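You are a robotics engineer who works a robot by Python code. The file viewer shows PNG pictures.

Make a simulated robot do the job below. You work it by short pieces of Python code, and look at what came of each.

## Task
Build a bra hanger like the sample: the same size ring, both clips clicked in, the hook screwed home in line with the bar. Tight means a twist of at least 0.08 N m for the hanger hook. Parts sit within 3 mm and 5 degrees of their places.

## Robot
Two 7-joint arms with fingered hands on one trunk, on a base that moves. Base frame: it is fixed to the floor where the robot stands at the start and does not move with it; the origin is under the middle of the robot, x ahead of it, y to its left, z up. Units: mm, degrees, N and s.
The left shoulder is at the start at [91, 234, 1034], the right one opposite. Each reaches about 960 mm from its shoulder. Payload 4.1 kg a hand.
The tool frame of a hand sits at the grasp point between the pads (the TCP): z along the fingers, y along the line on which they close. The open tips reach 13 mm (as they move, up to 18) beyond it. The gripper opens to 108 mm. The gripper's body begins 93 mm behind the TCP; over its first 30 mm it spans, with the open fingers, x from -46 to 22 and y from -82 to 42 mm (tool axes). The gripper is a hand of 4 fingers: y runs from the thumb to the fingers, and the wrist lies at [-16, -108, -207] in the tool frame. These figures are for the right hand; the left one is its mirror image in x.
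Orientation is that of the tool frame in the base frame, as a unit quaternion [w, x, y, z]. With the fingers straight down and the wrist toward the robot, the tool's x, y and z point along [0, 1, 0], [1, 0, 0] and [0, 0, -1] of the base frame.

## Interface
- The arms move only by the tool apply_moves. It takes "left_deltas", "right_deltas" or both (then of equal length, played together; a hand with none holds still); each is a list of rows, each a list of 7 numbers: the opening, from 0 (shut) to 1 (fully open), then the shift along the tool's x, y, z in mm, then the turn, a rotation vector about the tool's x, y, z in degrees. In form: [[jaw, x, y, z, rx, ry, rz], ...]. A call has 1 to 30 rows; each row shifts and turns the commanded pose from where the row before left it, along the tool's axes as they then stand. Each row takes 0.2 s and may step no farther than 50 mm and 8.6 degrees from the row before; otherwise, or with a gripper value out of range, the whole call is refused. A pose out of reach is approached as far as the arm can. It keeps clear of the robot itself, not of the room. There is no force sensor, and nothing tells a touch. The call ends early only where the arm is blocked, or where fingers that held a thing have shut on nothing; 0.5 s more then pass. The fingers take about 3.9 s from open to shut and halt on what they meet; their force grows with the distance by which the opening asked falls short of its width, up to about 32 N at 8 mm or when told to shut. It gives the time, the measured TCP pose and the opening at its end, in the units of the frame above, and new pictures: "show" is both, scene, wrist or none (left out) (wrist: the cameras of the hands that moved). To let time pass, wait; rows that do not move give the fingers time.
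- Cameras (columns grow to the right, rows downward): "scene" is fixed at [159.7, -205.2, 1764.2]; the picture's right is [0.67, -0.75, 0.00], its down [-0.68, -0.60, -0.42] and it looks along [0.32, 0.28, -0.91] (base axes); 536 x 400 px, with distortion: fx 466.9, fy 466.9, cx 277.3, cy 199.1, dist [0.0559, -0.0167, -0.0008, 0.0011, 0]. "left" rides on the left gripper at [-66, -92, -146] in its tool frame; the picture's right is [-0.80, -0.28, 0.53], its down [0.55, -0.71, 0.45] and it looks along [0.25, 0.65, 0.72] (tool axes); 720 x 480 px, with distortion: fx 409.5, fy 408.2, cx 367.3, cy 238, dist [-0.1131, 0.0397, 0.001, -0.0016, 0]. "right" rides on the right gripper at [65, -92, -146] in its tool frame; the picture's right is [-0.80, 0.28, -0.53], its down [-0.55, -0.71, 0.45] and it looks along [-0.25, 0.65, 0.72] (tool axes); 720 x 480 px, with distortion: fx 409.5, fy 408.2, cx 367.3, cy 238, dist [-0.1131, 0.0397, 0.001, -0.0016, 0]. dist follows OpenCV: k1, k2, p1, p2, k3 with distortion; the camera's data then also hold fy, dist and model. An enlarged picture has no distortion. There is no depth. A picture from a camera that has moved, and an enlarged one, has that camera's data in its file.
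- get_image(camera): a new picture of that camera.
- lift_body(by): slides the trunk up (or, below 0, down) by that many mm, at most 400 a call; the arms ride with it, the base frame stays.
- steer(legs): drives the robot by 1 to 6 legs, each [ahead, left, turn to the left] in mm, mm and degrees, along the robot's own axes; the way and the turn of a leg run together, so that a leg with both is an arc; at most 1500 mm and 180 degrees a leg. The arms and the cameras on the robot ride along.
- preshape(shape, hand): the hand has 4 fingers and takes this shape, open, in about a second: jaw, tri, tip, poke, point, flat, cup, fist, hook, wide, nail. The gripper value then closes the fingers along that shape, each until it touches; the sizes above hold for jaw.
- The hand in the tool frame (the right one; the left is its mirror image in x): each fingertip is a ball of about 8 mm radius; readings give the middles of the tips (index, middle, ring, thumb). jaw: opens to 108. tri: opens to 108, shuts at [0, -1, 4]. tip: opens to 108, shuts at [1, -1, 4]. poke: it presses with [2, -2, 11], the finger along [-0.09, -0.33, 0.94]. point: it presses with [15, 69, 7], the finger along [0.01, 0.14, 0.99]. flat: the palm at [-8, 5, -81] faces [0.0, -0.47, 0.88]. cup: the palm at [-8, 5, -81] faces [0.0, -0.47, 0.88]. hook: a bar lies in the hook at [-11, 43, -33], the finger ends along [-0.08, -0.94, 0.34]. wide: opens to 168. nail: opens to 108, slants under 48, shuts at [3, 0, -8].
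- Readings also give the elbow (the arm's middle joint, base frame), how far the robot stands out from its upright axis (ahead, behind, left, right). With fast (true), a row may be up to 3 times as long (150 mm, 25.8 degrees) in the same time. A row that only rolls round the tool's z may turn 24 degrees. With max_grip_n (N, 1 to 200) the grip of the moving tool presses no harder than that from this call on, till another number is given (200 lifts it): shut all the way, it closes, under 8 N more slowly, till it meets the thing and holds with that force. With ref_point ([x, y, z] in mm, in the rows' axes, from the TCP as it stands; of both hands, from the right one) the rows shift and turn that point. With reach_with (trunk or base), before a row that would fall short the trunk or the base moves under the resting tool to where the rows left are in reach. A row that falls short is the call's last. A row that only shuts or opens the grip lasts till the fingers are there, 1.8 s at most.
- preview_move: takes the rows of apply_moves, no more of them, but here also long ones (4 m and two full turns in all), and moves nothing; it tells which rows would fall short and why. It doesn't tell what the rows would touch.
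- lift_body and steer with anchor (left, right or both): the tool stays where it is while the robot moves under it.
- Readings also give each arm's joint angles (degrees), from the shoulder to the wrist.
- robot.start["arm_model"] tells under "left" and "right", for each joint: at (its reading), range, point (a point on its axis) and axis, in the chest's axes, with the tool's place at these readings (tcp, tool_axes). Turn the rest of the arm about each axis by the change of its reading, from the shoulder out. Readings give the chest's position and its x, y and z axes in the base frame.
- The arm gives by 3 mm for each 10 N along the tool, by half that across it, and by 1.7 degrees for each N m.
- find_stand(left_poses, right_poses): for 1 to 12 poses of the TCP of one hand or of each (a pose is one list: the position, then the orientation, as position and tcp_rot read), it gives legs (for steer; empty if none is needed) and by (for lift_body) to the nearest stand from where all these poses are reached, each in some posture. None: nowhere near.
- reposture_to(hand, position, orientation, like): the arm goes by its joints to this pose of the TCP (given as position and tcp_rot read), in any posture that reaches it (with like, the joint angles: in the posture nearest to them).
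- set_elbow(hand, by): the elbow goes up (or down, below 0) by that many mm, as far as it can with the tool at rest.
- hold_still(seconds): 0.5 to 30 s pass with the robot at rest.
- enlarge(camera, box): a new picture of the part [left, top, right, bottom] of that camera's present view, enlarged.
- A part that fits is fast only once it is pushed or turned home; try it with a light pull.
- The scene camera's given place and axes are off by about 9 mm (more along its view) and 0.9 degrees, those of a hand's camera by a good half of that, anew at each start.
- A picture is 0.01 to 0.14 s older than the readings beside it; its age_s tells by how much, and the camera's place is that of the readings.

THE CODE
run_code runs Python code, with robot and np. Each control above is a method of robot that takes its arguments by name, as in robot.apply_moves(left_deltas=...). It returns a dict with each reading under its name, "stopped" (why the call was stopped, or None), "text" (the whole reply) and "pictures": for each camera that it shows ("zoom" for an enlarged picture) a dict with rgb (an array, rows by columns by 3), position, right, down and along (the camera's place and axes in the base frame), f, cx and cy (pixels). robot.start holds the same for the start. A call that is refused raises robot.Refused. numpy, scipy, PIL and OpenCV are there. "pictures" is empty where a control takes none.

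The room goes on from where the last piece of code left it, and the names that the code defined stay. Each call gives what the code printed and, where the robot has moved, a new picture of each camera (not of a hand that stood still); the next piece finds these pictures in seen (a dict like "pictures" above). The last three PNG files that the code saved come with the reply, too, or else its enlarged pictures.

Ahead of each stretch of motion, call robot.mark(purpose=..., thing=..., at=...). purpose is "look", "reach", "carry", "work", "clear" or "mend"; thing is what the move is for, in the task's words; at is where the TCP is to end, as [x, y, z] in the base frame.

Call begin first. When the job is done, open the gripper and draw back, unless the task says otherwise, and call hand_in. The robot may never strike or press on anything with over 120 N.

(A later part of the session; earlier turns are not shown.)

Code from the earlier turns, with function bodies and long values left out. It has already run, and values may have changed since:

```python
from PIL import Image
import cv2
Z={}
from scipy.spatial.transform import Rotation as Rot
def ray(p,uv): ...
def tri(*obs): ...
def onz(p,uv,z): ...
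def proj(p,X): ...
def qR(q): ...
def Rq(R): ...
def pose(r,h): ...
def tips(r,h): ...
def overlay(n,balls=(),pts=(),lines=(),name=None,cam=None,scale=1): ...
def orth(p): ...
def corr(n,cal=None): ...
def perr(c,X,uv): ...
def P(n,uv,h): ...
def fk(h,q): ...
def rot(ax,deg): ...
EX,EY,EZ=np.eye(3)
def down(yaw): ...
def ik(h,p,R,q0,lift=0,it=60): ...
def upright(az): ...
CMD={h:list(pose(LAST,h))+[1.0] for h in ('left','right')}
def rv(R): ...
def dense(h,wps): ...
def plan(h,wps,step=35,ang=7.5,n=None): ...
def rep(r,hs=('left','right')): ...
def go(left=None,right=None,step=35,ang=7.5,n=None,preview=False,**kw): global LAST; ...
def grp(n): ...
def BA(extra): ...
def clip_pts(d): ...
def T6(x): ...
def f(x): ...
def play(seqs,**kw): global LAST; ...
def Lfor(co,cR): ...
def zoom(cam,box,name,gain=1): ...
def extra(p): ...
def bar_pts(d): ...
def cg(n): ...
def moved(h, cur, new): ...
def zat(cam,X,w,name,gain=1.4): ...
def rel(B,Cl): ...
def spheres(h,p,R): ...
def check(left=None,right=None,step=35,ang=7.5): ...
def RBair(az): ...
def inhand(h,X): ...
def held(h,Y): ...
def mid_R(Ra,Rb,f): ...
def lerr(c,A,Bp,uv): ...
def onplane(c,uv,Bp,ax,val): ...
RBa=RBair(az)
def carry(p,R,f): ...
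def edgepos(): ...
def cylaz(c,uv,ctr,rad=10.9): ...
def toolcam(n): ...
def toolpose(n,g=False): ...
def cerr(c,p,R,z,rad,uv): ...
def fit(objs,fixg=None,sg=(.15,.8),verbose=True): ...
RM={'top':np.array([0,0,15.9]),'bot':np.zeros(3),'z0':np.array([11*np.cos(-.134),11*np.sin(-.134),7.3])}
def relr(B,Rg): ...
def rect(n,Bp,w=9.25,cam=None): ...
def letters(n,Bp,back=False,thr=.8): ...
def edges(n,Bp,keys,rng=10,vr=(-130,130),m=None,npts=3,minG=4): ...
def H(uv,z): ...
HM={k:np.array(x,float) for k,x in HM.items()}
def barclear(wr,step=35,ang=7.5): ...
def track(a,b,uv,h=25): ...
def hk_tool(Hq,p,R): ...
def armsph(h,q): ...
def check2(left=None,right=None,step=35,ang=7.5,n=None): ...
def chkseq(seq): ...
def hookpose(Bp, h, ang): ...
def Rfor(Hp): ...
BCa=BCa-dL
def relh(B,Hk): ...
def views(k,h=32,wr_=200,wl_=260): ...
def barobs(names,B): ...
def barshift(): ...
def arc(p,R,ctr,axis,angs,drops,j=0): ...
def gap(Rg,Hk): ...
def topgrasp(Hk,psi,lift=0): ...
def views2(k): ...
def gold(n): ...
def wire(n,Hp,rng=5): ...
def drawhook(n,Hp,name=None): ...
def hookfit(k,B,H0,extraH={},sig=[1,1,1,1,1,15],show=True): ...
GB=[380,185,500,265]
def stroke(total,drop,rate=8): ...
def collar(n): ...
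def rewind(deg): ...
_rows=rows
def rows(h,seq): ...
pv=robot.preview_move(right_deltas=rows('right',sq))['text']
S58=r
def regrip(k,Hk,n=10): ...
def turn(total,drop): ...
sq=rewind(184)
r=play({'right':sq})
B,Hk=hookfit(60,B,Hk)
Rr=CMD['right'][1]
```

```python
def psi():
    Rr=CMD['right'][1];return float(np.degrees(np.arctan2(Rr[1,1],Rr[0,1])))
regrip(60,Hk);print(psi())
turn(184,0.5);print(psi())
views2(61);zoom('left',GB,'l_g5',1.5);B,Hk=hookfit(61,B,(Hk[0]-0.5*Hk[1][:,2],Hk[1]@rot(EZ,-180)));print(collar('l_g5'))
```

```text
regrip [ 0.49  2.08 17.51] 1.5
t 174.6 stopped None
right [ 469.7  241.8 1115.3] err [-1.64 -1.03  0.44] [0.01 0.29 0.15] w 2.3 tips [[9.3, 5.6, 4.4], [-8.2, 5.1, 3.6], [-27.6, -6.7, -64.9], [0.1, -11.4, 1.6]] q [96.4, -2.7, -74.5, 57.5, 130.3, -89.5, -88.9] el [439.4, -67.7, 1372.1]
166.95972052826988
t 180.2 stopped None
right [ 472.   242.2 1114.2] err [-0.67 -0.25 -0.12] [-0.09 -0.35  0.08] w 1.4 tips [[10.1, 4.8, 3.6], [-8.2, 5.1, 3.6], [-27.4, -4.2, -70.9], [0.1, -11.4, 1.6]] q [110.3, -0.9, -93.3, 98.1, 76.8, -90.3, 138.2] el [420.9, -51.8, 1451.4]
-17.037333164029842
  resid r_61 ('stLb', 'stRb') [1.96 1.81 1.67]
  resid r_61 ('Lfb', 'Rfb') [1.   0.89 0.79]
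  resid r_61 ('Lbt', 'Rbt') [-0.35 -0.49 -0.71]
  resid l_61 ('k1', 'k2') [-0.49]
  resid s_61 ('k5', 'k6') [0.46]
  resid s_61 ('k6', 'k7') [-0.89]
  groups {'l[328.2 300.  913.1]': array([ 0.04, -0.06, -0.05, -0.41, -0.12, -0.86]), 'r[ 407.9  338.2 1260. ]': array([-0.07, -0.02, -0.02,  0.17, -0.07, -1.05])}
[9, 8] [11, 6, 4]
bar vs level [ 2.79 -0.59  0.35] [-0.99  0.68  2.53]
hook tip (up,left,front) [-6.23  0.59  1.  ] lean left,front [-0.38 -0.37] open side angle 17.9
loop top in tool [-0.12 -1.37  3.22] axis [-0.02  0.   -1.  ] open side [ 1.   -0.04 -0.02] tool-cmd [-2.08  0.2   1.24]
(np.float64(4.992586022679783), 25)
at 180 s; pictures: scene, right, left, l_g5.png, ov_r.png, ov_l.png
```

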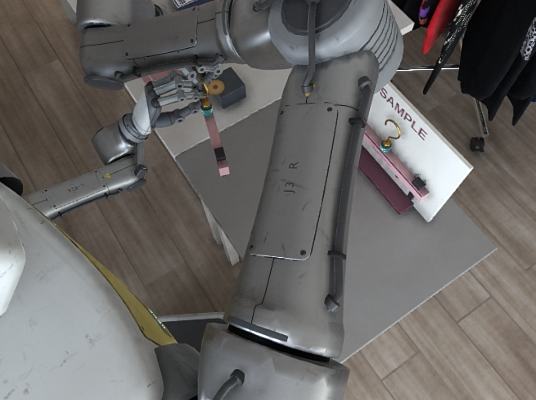

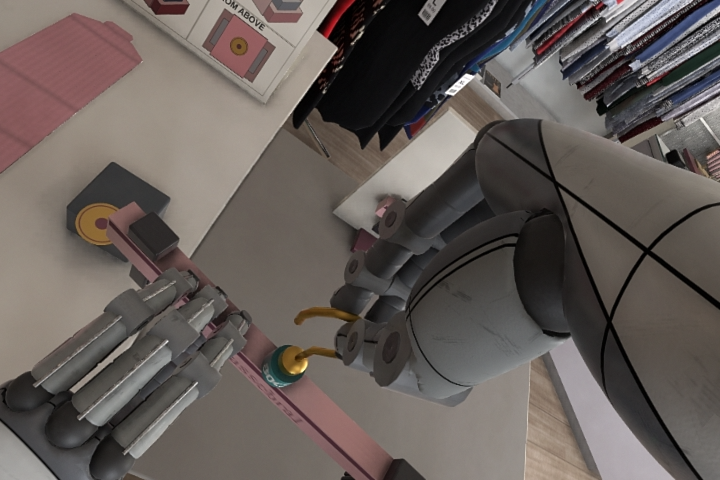

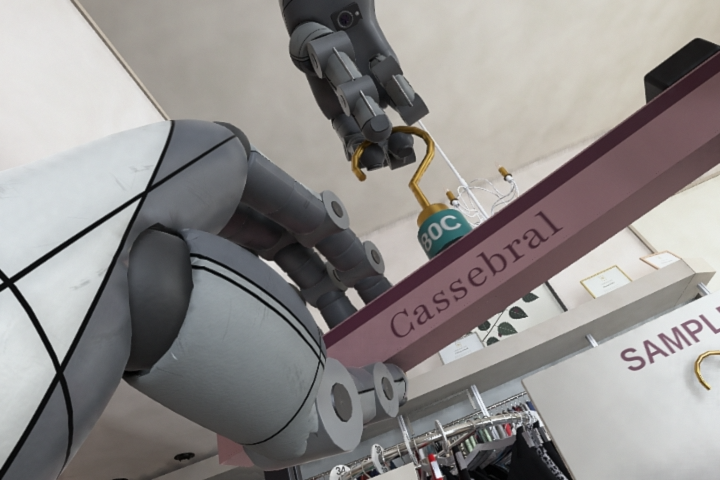

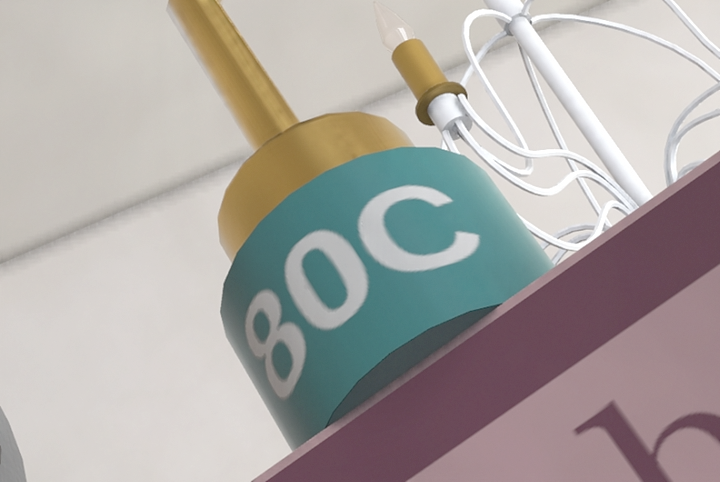

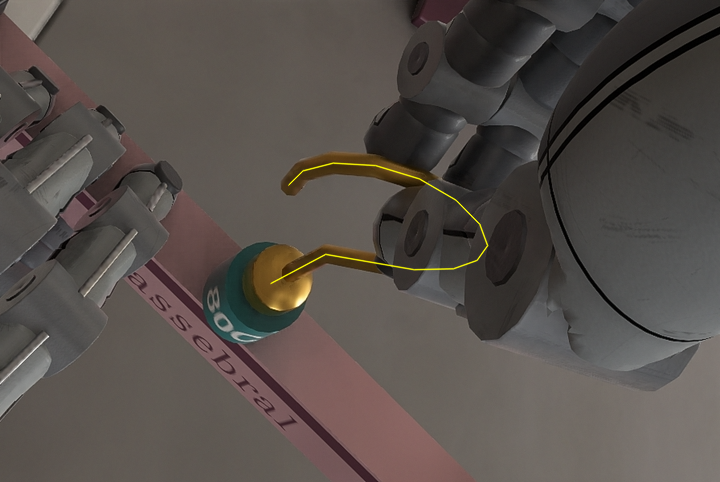

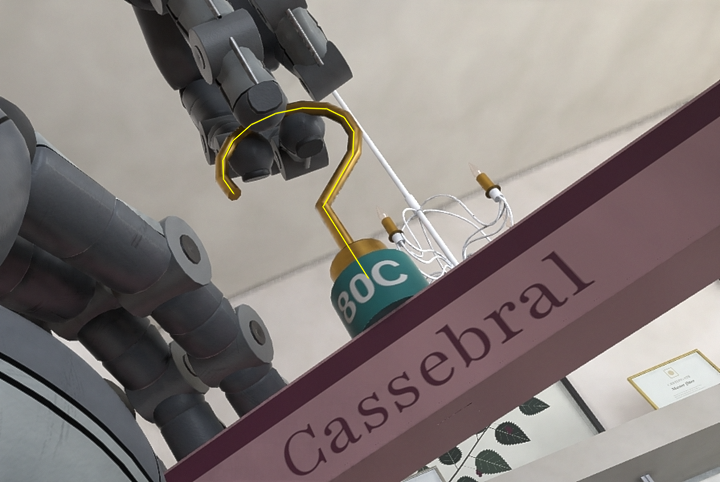

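```python
print([k for k in Z if k.startswith('l_g')], [k for k in Z if k[2:].isdigit() and int(k[2:])>=52])
ims=[(255*(Z[k]['rgb']/255.)**(1/1.5)).astype(np.uint8) for k in Z if k.startswith('l_g')]
print([i.shape for i in ims])
while len(ims)%3: ims.append(np.zeros_like(ims[0]))
Image.fromarray(np.vstack([np.hstack([i[:,100:700] for i in ims[j:j+3]]) for j in range(0,len(ims),3)])).save('cmp.png')
print(HM); print(RM)
```

```text
['l_g0', 'l_g1', 'l_g2', 'l_g3', 'l_g4', 'l_g5'] ['r_52', 'l_52', 's_52', 'r_53', 'l_53', 's_53', 'r_54', 'l_54', 's_54', 'r_55', 'l_55', 's_55', 'r_56', 'l_56', 's_56', 'r_57', 'l_57', 's_57', 'r_58', 'l_58', 's_58', 'r_59', 'l_59', 's_59', 'r_60', 'l_60', 's_60', 'r_61', 'l_61', 's_61']
[(482, 720, 3), (482, 720, 3), (482, 720, 3), (482, 720, 3), (482, 720, 3), (482, 720, 3)]
{'tip': array([ 0. ,  0. , -0.7]), 'c0': array([ 0. ,  0. , 24.3]), 'c1': array([ 0. ,  0. , 30.5]), 'cone': array([ 0. ,  0. , 34.7]), 'elb': array([ 0. ,  0. , 54.3]), 'k1': array([-15.3,   0. ,  68.8]), 'k2': array([-19.7,   0. ,  78.1]), 'k3': array([-20.1,   0. ,  86.4]), 'k4': array([-17.4,   0. ,  93.9]), 'k5': array([-11.3,   0. ,  99.6]), 'k6': array([ -3.2,   0. , 102.9]), 'k7': array([  5.4,   0. , 102.9]), 'k8': array([13.1,  0. , 99.1]), 'k9': array([18.7,  0. , 92. ]), 'k10': array([21.1,  0. , 83.4]), 'end': array([20.3,  0. , 75.2])}
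{'top': array([ 0. ,  0. , 15.9]), 'bot': array([0., 0., 0.]), 'z0': array([10.9 , -1.47,  7.3 ])}
at 180 s; pictures: cmp.png
```

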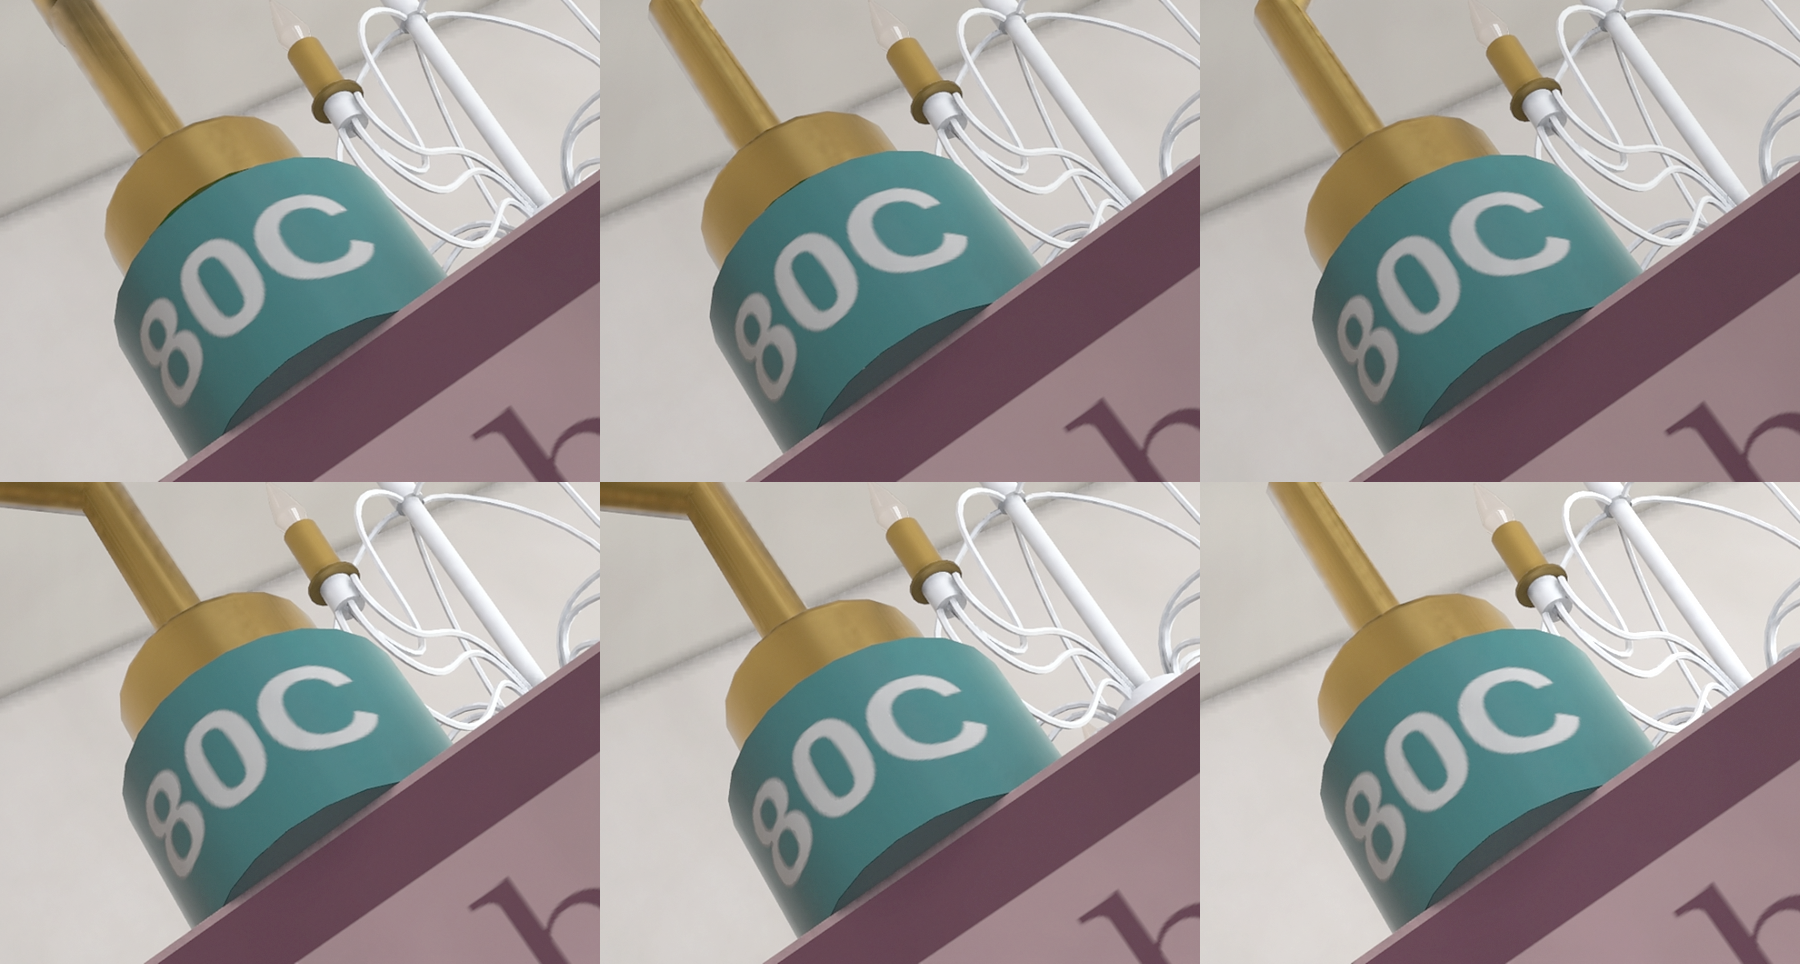

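```python
LOG=[]
def back(k,deg=None):
    global B,Hk
    r=play({'right':rewind(deg or (168-psi()))})
    views2(k);zoom('left',GB,'l_g%s'%k,1.5);B,Hk=hookfit(k,B,Hk,show=False);m=collar('l_g%s'%k);print('collar',m,'psi',psi())
def fwd(k,deg,n=10):
    global B,Hk
    regrip(k-1,Hk,n);print('psi',psi());assert psi()-deg>-28
    turn(deg,deg/360.)
    views2(k);zoom('left',GB,'l_g%s'%k,1.5);B,Hk=hookfit(k,B,(Hk[0]-deg/360*Hk[1][:,2],Hk[1]@rot(EZ,-(deg-4))),show=False);print('collar',collar('l_g%s'%k),'psi',psi())
back(62)
fwd(63,183)
```

```text
t 184.6 stopped None
right [ 472.   243.2 1131.6] err [-1.32  0.13  1.31] [0.15 0.25 0.1 ] w 22.3 tips [[9.9, 18.5, 3.7], [-10.8, 19.1, 3.7], [-27.1, -6.6, -60.5], [-1.1, -18.7, 3.1]] q [96.4, -2.8, -71.7, 57.1, 128.9, -91.9, -88.6] el [440.7, -67.0, 1376.0]
  resid s_62 ('k7', 'k8') [-0.48]
  groups {'l[328.2 300.  912.6]': array([ 0.05,  0.09,  0.12, -2.09, -0.57, -0.37]), 'r[ 555.3  165.7 1278.4]': array([-0.03, -0.32,  0.11,  0.35,  0.21, -0.6 ])}
[8, 8] [12, 9, 4]
bar vs level [1.84 0.42 0.48] [0.04 2.1  1.59]
hook tip (up,left,front) [-5.72  0.57  0.21] lean left,front [-0.47  0.37] open side angle 18.3
loop top in tool [ 2.26  2.01 20.47] axis [ 0.04 -0.   -1.  ] open side [-1.   -0.02 -0.04] tool-cmd [0.32 0.52 1.94]
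collar (np.float64(4.999127895231989), 25) psi 167.99642072574704
regrip [ 1.86  2.11 16.97] 0.9
t 187.4 stopped None
right [ 469.8  240.8 1115.6] err [-0.39 -0.23  2.1 ] [-0.01  0.12  0.3 ] w 0.0 tips [[9.2, 7.1, 3.8], [-9.6, 7.0, 5.3], [-26.8, -6.7, -64.5], [1.1, -9.1, 3.3]] q [94.8, -2.7, -72.5, 58.5, 127.7, -90.4, -87.9] el [442.7, -72.0, 1367.0]
psi 167.0649206393547
t 193.0 stopped None
right [ 470.6  239.  1114.8] err [-0.92 -1.66  1.85] [ 0.42 -0.12 -0.05] w 0.0 tips [[9.8, 7.0, 4.0], [-9.1, 5.7, 4.3], [-27.1, -4.0, -71.5], [1.1, -9.1, 3.3]] q [105.8, -0.3, -90.2, 99.2, 72.6, -94.7, 136.9] el [434.6, -64.6, 1424.7]
  resid s_63 ('k7', 'k8') [-0.49]
  groups {'l[328.4 299.7 913.2]': array([ 0.24, -0.06,  0.05, -0.52, -0.14, -1.  ]), 'r[ 406.5  332.9 1261.8]': array([-0.2 , -0.12, -0.03, -0.98,  0.69, -0.68])}
[9, 8] [11, 7, 4]
bar vs level [ 1.82 -0.94 -0.36] [-0.55  0.66  1.27]
hook tip (up,left,front) [-6.37 -0.41  0.85] lean left,front [ 0.97 -0.58] open side angle -166.1
loop top in tool [ 1.36 -0.6   4.11] axis [-0.01  0.   -1.  ] open side [-1.   -0.03  0.01] tool-cmd [-1.73 -0.96  2.5 ]
collar (np.float64(4.577734274319647), 25) psi -15.932958873869593
at 193 s; pictures: scene, left, l_63.png, s_63.png, l_g63.png
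```

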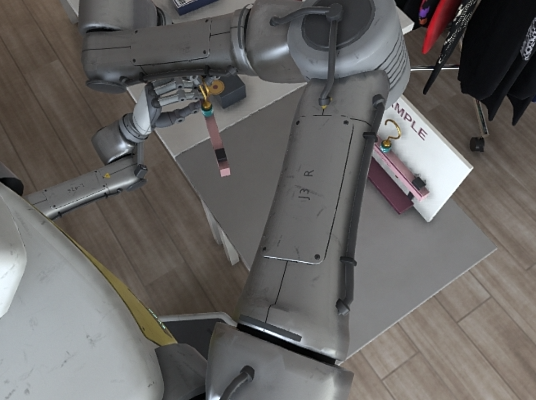

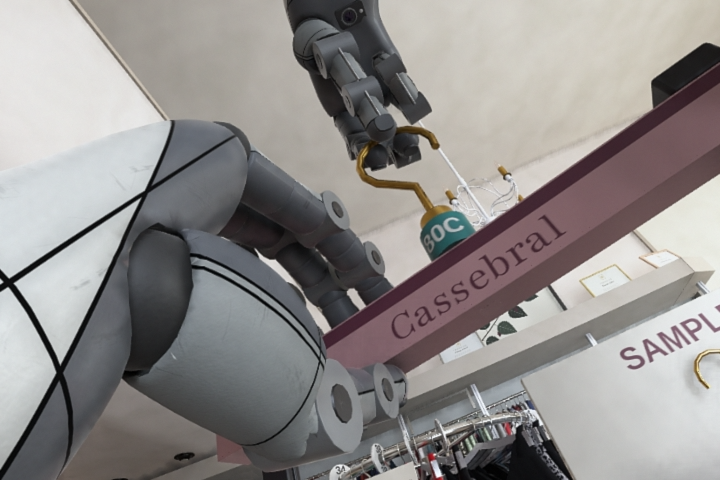

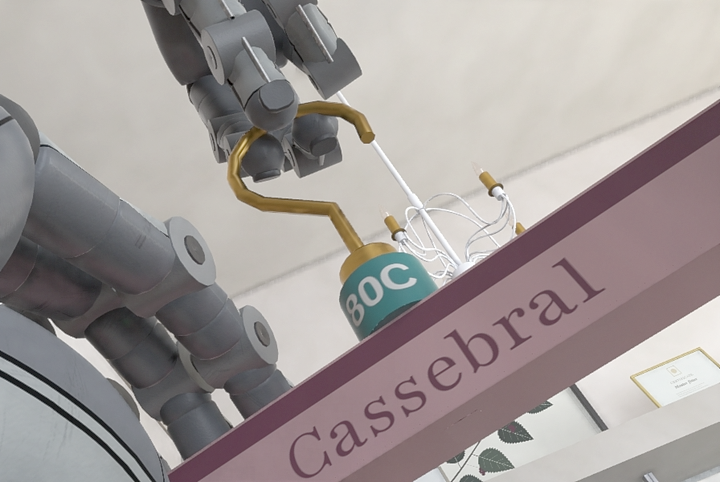

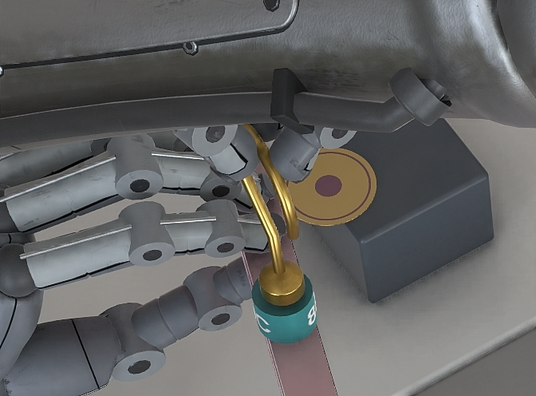

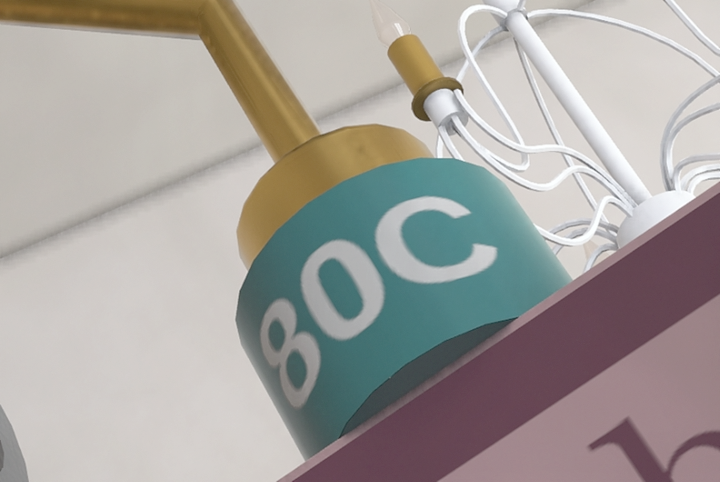

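```python
back(64,163-psi())
fwd(65,179)
```

```text
t 197.4 stopped None
right [ 470.5  242.1 1130.7] err [-1.67  0.81  1.78] [ 0.51 -0.2  -0.13] w 21.8 tips [[8.8, 18.3, 3.5], [-9.1, 19.0, 4.7], [-26.3, -6.7, -60.7], [-1.5, -19.6, 2.5]] q [93.1, -0.6, -67.8, 62.7, 123.9, -89.7, -80.8] el [446.1, -86.1, 1359.4]
  groups {'l[328.4 299.9 912.9]': array([ 0.01,  0.07,  0.06, -1.19, -0.19, -0.68]), 'r[ 545.6  156.7 1277. ]': array([-0.04, -0.34,  0.05,  0.08, -0.2 , -0.59])}
[8, 8] [12, 8, 7]
bar vs level [ 0.7  -0.05 -0.45] [-0.    1.74  1.08]
hook tip (up,left,front) [-6.65 -0.37  1.11] lean left,front [0.87 0.42] open side angle -165.7
loop top in tool [-0.26  2.24 20.22] axis [ 0.02 -0.01 -1.  ] open side [ 1.   -0.    0.02] tool-cmd [ 0.29 -0.09  1.16]
collar (np.float64(4.696346257098545), 24) psi 163.00086072593555
regrip [-0.66  2.34 16.72] -0.1
t 200.1 stopped None
right [ 468.6  241.3 1114.6] err [-0.84 -0.65  2.34] [ 0.12 -0.06  0.01] w 0.8 tips [[8.3, 5.8, 4.8], [-10.1, 6.6, 4.3], [-26.9, -6.4, -64.7], [1.0, -9.0, 3.1]] q [91.7, -1.5, -68.4, 62.3, 122.8, -89.4, -81.4] el [447.4, -85.3, 1348.2]
psi 163.11503595790768
t 205.3 stopped None
right [ 470.5  240.8 1113.8] err [-0.26 -0.73  2.08] [ 0.23 -0.26 -0.09] w 1.3 tips [[8.3, 5.8, 4.8], [-8.1, 7.1, 4.4], [-28.2, -5.9, -70.8], [1.0, -9.0, 3.1]] q [104.8, -0.6, -89.7, 98.9, 71.8, -95.6, 136.6] el [436.3, -64.9, 1421.4]
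  resid r_65 ('Lfb', 'Rfb') [0.88 0.89 0.92]
  resid l_65 ('k1', 'k2') [-0.46]
  groups {'l[328.4 299.8 913.2]': array([ 0.11, -0.1 , -0.06, -0.24, -0.19, -1.15]), 'r[ 404.5  335.2 1259.5]': array([-0.08, -0.07, -0.  ,  0.02, -0.15, -0.61])}
[9, 8] [11, 6, 4]
bar vs level [ 1.93 -0.79  0.11] [-0.47 -0.55  2.11]
hook tip (up,left,front) [-6.98  0.53  0.73] lean left,front [-0.27 -1.73] open side angle 18.0
loop top in tool [0.72 0.31 3.38] axis [-0.02  0.   -1.  ] open side [ 1.   -0.04 -0.02] tool-cmd [-1.97 -0.28  2.47]
collar (np.float64(4.190288408767818), 25) psi -15.885766817077041
at 205 s; pictures: scene, left, l_65.png, s_65.png, l_g65.png
```

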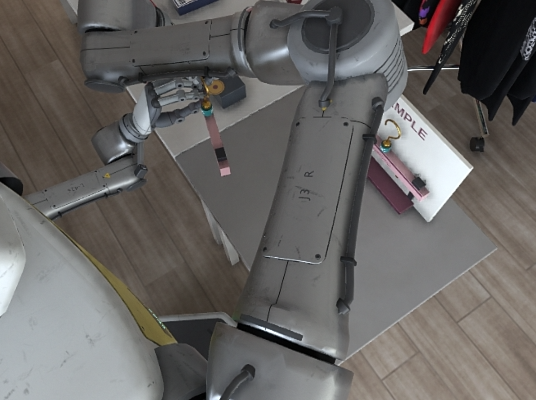

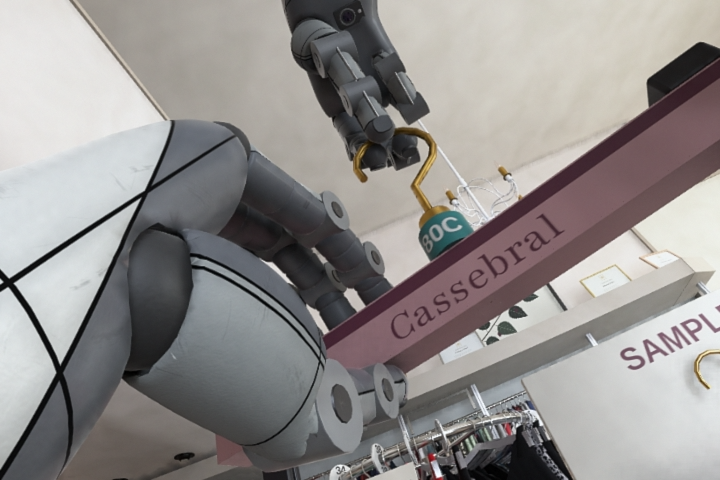

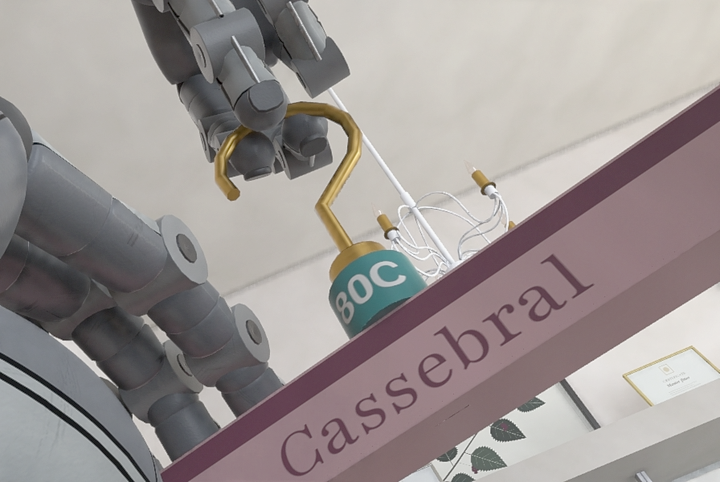

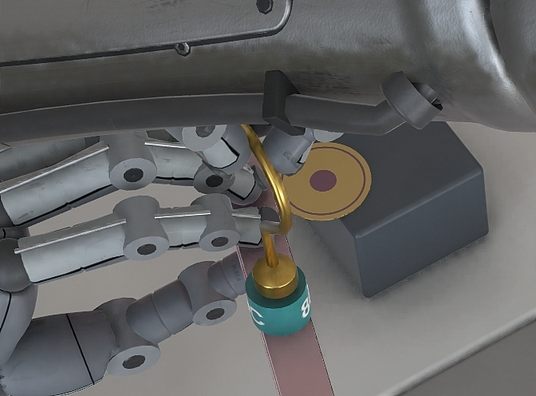

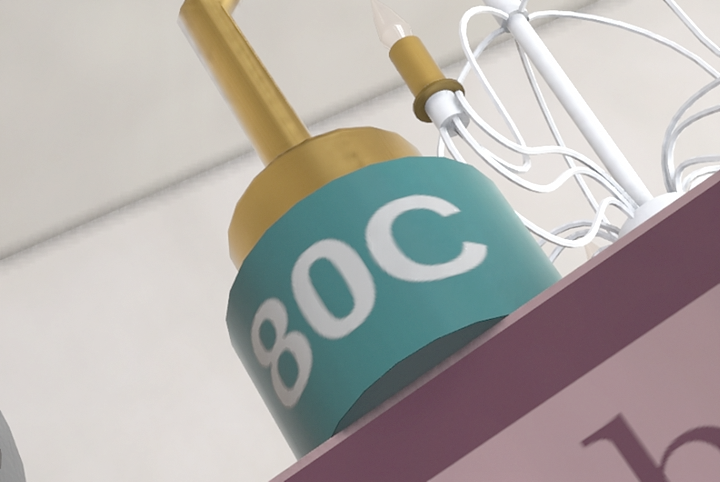

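```python
back(66,167-psi())
fwd(67,181)
```

```text
t 209.9 stopped None
right [ 469.9  240.6 1131. ] err [-1.52 -1.56  3.3 ] [0.06 0.03 0.21] w 22.7 tips [[10.1, 18.2, 4.4], [-8.8, 19.3, 5.1], [-26.7, -6.6, -60.9], [-1.1, -18.6, 2.9]] q [95.1, -2.2, -69.4, 59.1, 126.5, -92.2, -85.8] el [441.3, -74.3, 1367.4]
  groups {'l[328.6 299.7 912.9]': array([ 0.05,  0.1 ,  0.09, -2.04, -0.58, -0.94]), 'r[ 551.4  163.2 1276.7]': array([-0.01, -0.27,  0.1 ,  0.57,  0.01, -0.5 ])}
[8, 8] [12, 8, 5]
bar vs level [0.86 0.14 0.58] [-0.22  1.75  1.14]
hook tip (up,left,front) [-6.31  0.71 -0.3 ] lean left,front [-0.46  0.49] open side angle 18.5
loop top in tool [ 1.04  0.31 20.12] axis [ 0.05  0.01 -1.  ] open side [-1.   -0.   -0.05] tool-cmd [-0.58  0.04  2.74]
collar (np.float64(4.312364333280199), 25) psi 166.9979587644132
regrip [ 0.64  0.41 16.62] 0.0
t 212.9 stopped None
right [ 469.3  240.8 1112.2] err [-0.9  -0.18  1.06] [-0.08  0.21  0.05] w 0.0 tips [[10.4, 4.8, 4.8], [-8.8, 4.2, 2.9], [-26.7, -7.6, -65.9], [1.4, -9.5, 3.2]] q [96.0, -2.6, -74.2, 58.1, 129.8, -89.3, -88.5] el [439.5, -66.4, 1370.5]
psi 166.98780212191556
t 218.5 stopped None
right [ 472.1  240.2 1112.3] err [ 0.56 -0.43  1.7 ] [ 0.31 -0.06 -0.  ] w 0.0 tips [[9.6, 4.3, 5.1], [-8.8, 6.5, 4.0], [-27.3, -3.9, -70.5], [1.4, -9.5, 3.2]] q [107.7, 0.2, -92.1, 100.0, 73.2, -91.3, 136.2] el [431.5, -62.8, 1439.4]
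  resid r_67 ('Lfb', 'Rfb') [0.92 0.91 0.9 ]
  groups {'l[328.4 299.7 913.3]': array([ 0.12, -0.14,  0.04, -0.72,  0.21, -0.88]), 'r[ 403.4  331.6 1259. ]': array([-0.16, -0.06, -0.03,  0.11, -0.04, -0.87])}
[9, 8] [10, 6, 5]
bar vs level [ 2.3  -0.3   0.49] [-1.23 -0.42  1.59]
hook tip (up,left,front) [-7.37 -0.02  0.43] lean left,front [ 0.68 -1.15] open side angle -156.3
loop top in tool [ 2.05 -1.66  2.47] axis [-0.01 -0.01 -1.  ] open side [-1.    0.09  0.01] tool-cmd [-1.55 -0.23  2.67]
collar (np.float64(3.786714890153998), 24) psi -14.011537140863778
at 218 s; pictures: scene, left, l_67.png, s_67.png, l_g67.png
```

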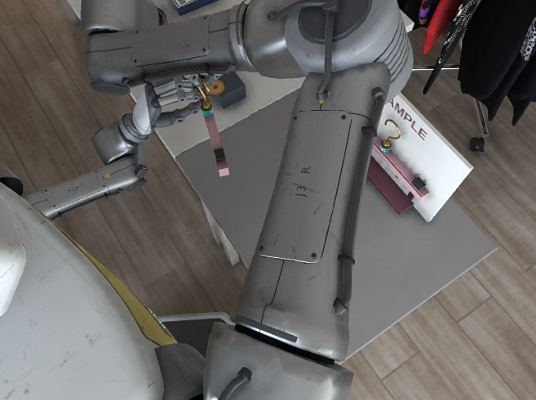

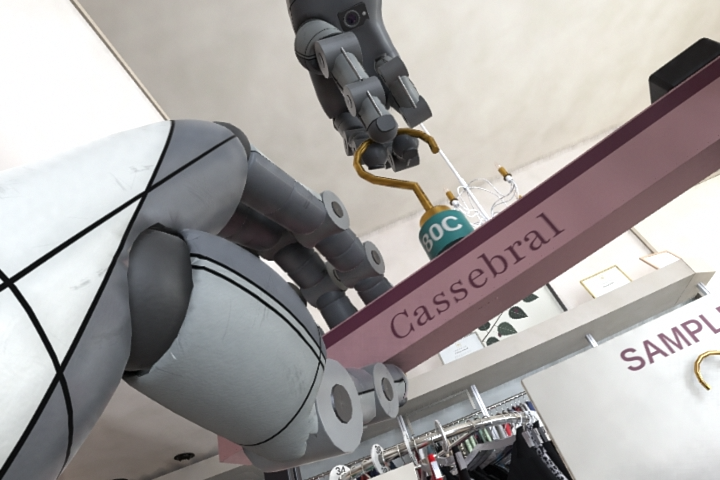

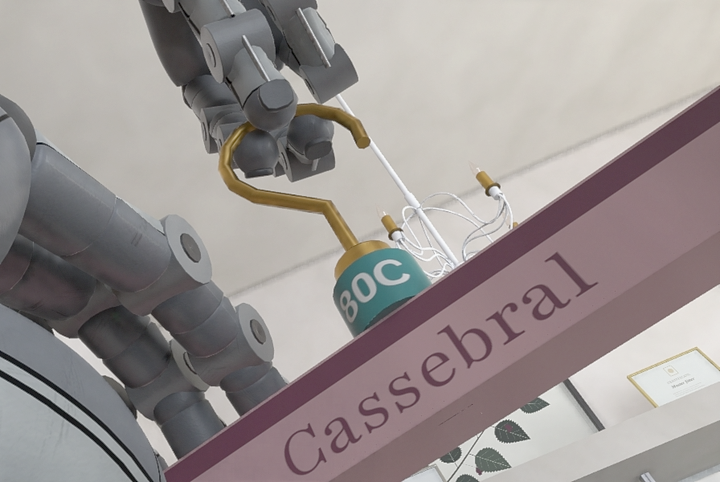

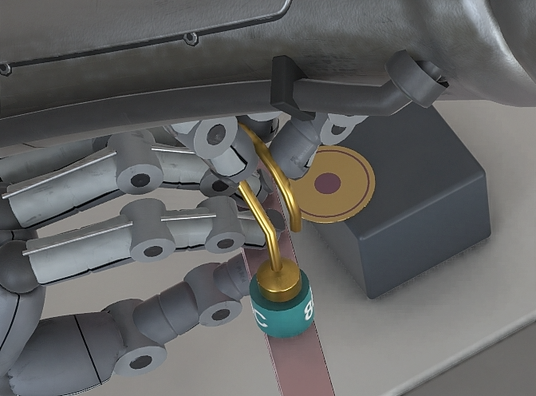

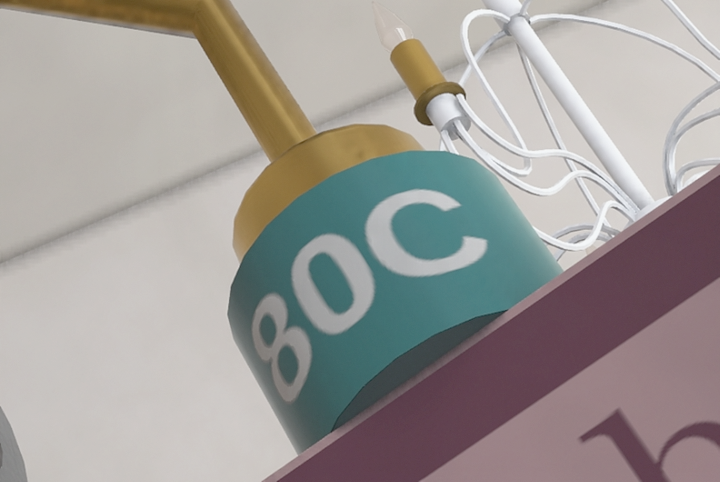

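```python
back(68,171-psi())
fwd(69,186)
```

```text
t 223.2 stopped None
right [ 472.7  240.5 1129.1] err [ 0.51 -0.76  2.53] [-0.1   0.04 -0.05] w 21.5 tips [[9.0, 18.8, 4.8], [-10.1, 18.1, 3.6], [-27.8, -7.5, -60.7], [-1.4, -19.3, 3.6]] q [97.8, -3.6, -73.3, 55.4, 130.7, -93.2, -92.0] el [435.3, -59.7, 1381.2]
  resid l_68 x17 [ 0.34 -0.51]
  resid l_68 x-29 [-0.55  0.1 ]
  resid r_68 ('Lbb', 'Rbb') [ 1.53 -1.01 -3.13]
  resid l_68 ('k3', 'k4') [-0.45]
  groups {'l[328.6 299.7 913. ]': array([ 0.28, -0.25, -0.07,  0.02, -0.41,  1.56]), 'r[ 557.6  168.1 1275.9]': array([-0.02,  0.03,  0.01, -1.64,  1.09,  0.52])}
[8, 2] [12, 8, 6]
bar vs level [ 4.87 -0.32 -5.25] [-0.61  3.8   0.92]
hook tip (up,left,front) [-10.36  -0.63   5.25] lean left,front [1.07 2.52] open side angle -156.6
loop top in tool [ 0.89  1.3  17.59] axis [ 0.02  0.   -1.  ] open side [ 1.   -0.01  0.02] tool-cmd [-0.05  0.69  1.6 ]
collar (np.float64(4.099579541903674), 24) psi 170.99720888736775
regrip [ 0.49  1.4  14.09] -0.8
t 226.1 stopped None
right [ 470.4  239.9 1115.4] err [ 0.24 -0.54  2.82] [ 0.04 -0.15  0.  ] w 0.0 tips [[9.9, 6.2, 4.6], [-10.7, 7.3, 4.2], [-27.2, -6.8, -65.0], [1.1, -9.0, 3.3]] q [96.6, -4.1, -73.7, 55.8, 129.5, -92.7, -92.7] el [432.0, -61.6, 1371.9]
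psi 171.84353019741516
t 231.9 stopped None
right [ 470.4  240.4 1116.4] err [-1.11  0.25  4.38] [ 0.22 -0.13 -0.11] w 0.3 tips [[8.9, 5.1, 3.6], [-8.3, 7.4, 4.0], [-27.6, -3.6, -71.0], [1.1, -9.0, 3.3]] q [108.2, 0.3, -91.9, 99.9, 73.9, -91.4, 136.2] el [429.5, -64.8, 1440.3]
  resid r_69 ('Lfb', 'Rfb') [-0.54 -0.28  0.03]
  groups {'l[329.9 299.7 912.8]': array([ 0.1 , -0.07, -0.01, -1.01, -0.8 , -0.95]), 'r[ 402.8  331.3 1261.5]': array([ 0.01,  0.01, -0.04, -0.6 , -0.3 , -0.17])}
[8, 2] [11, 6, 2]
bar vs level [ 1.55 -0.06 -1.79] [-0.74  3.25  1.45]
hook tip (up,left,front) [-9.09  0.45  3.  ] lean left,front [-0.28  1.42] open side angle 26.8
loop top in tool [ 1.13 -0.14  6.88] axis [-0.04  0.01 -1.  ] open side [ 0.99 -0.16 -0.04] tool-cmd [-1.65 -0.35  3.36]
collar (np.float64(3.6614460206047363), 25) psi -14.153240336092198
at 232 s; pictures: scene, right, left, l_69.png, s_69.png, l_g69.png
```

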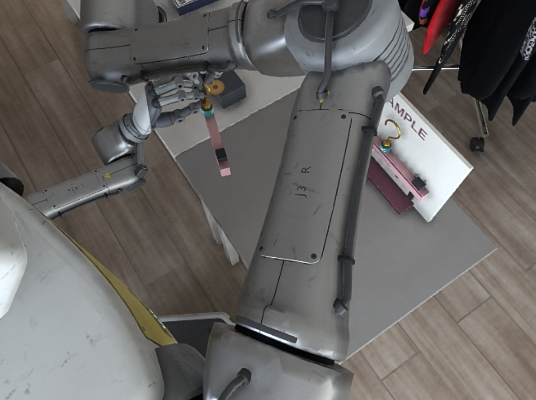

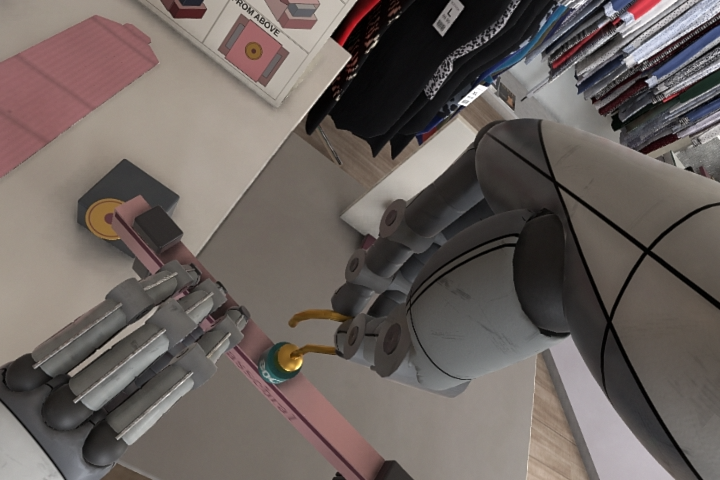

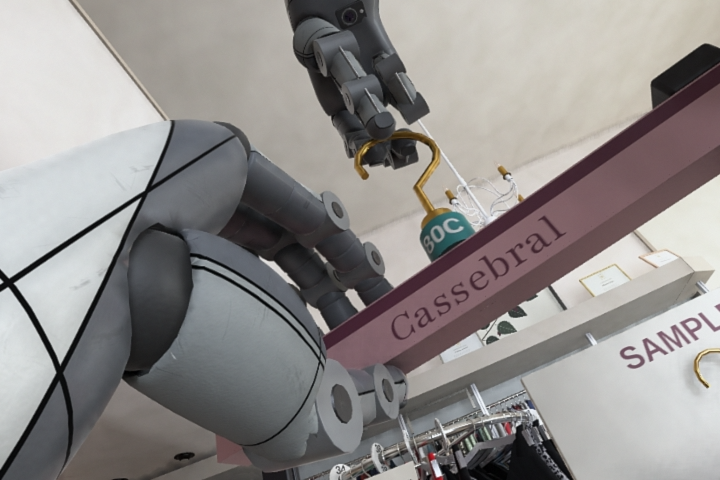

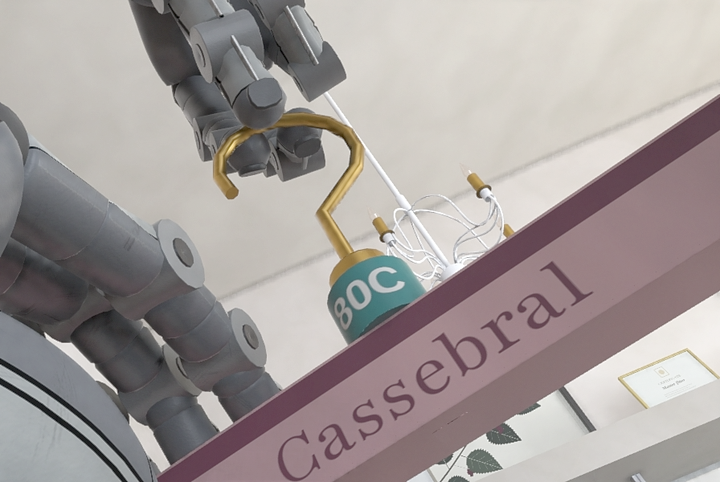

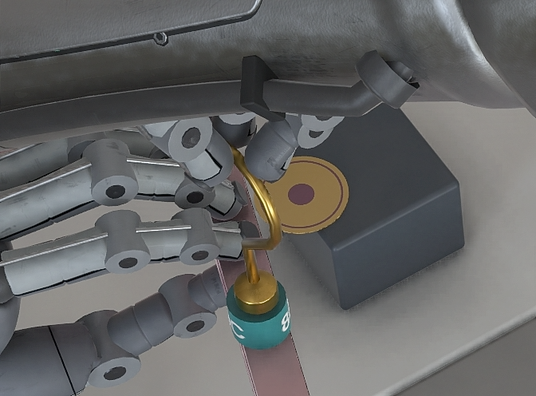

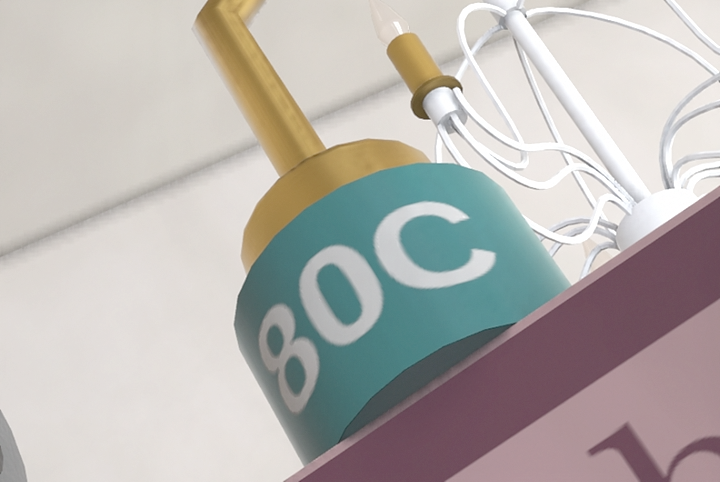

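```python
def mkB(d,r): return (BCa+RBa@np.array(d,float),RBa@Rot.from_rotvec(np.radians(r)).as_matrix())
def mkH(B,tip,ang):
    a=np.radians(ang);x=np.array([0,np.cos(a),np.sin(a)]);z=np.array([1.,0,0]);return (B[0]+B[1]@[12.9+tip,0,.5],B[1]@np.stack([x,np.cross(z,x),z],1))
B0=mkB([1.5,-.2,.2],[-.5,1.5,1.4])
for k,a in ((68,-156),(69,26)):
    Bk,Hq=hookfit(k,B0,mkH(B0,-7.6,a),show=k==69)
```

```text
  groups {'l[328.6 299.7 913. ]': array([ 0.02,  0.07,  0.08, -1.12, -0.36, -0.46]), 'r[ 557.6  168.1 1275.9]': array([-0.14, -0.53,  0.07, -0.49,  0.82, -0.82])}
[8, 8] [12, 8, 6]
bar vs level [ 1.21 -0.32 -0.65] [-0.34  2.14  1.02]
hook tip (up,left,front) [-7.21 -0.35  1.02] lean left,front [0.82 0.44] open side angle -157.4
loop top in tool [ 0.06  2.21 19.05] axis [ 0.03 -0.01 -1.  ] open side [ 1.   -0.    0.03] tool-cmd [ 1.68  0.84 16.8 ]
  resid r_69 ('Lfb', 'Rfb') [0.89 0.86 0.83]
  groups {'l[329.9 299.7 912.8]': array([ 0.24, -0.17, -0.04, -0.78, -0.4 , -1.6 ]), 'r[ 402.8  331.3 1261.5]': array([-0.05, -0.07, -0.03,  0.02, -0.85, -0.88])}
[8, 8] [11, 6, 2]
bar vs level [ 0.96 -0.16 -0.37] [-0.51 -0.47  1.5 ]
hook tip (up,left,front) [-7.87  0.51  0.75] lean left,front [-0.3  -1.93] open side angle 26.3
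loop top in tool [ 1.04 -0.1   7.29] axis [-0.03  0.   -1.  ] open side [ 0.99 -0.15 -0.03] tool-cmd [-1.71 -0.19  4.25]
at 232 s; pictures: ov_r.png, ov_l.png
```

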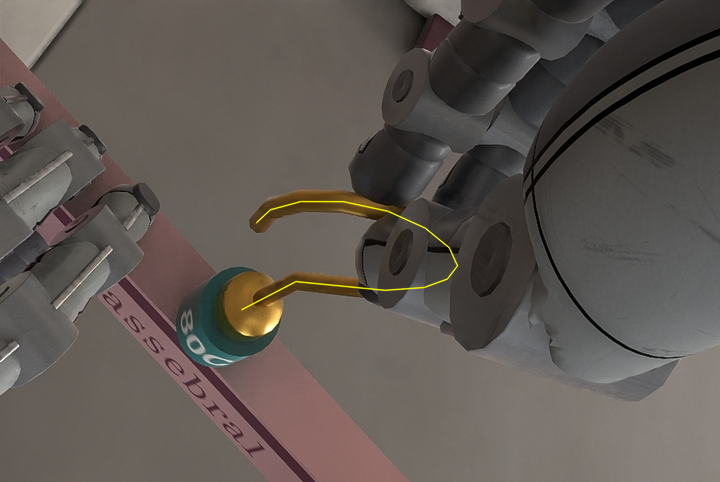

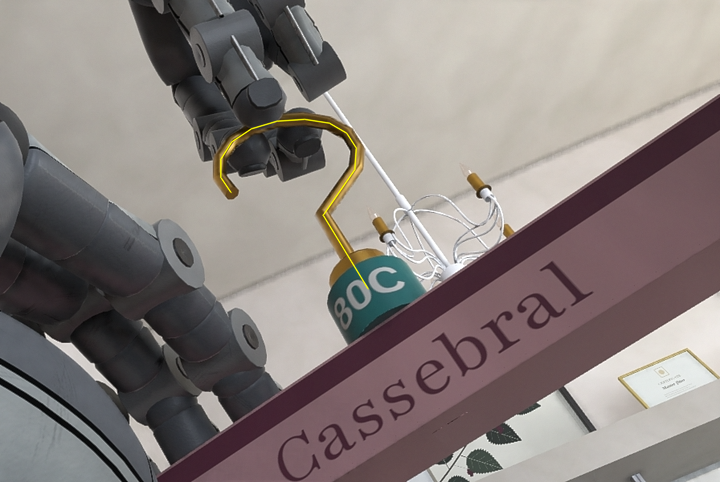

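```python
B,Hk=Bk,Hq
zat('right',B[0]+B[1]@[30,0,0],80,'r_c69',1.5)
zat('left',B[0]+B[1]@[31,0,5],72,'l_c69',1.5)
for n in ('r_c69','l_c69'):
    c=cg(n);o=B[1].T@(c['position']-B[0])-[28.8,0,0];print(n,o,c['f'],Z[n]['rgb'].shape)
im=Z['l_g0']['rgb'][90:300,180:460];Image.fromarray((255*(cv2.resize(im,None,fx=4,fy=4,interpolation=cv2.INTER_CUBIC)/255.)**(1/1.5)).astype(np.uint8)).save('g0big.png')
```

```text
r_c69 [229.99  36.37  98.06] 3536.4 (482, 720, 3)
l_c69 [-106.09  -14.17  140.46] 4039.6 (482, 720, 3)
at 232 s; pictures: r_c69.png, l_c69.png, g0big.png
```

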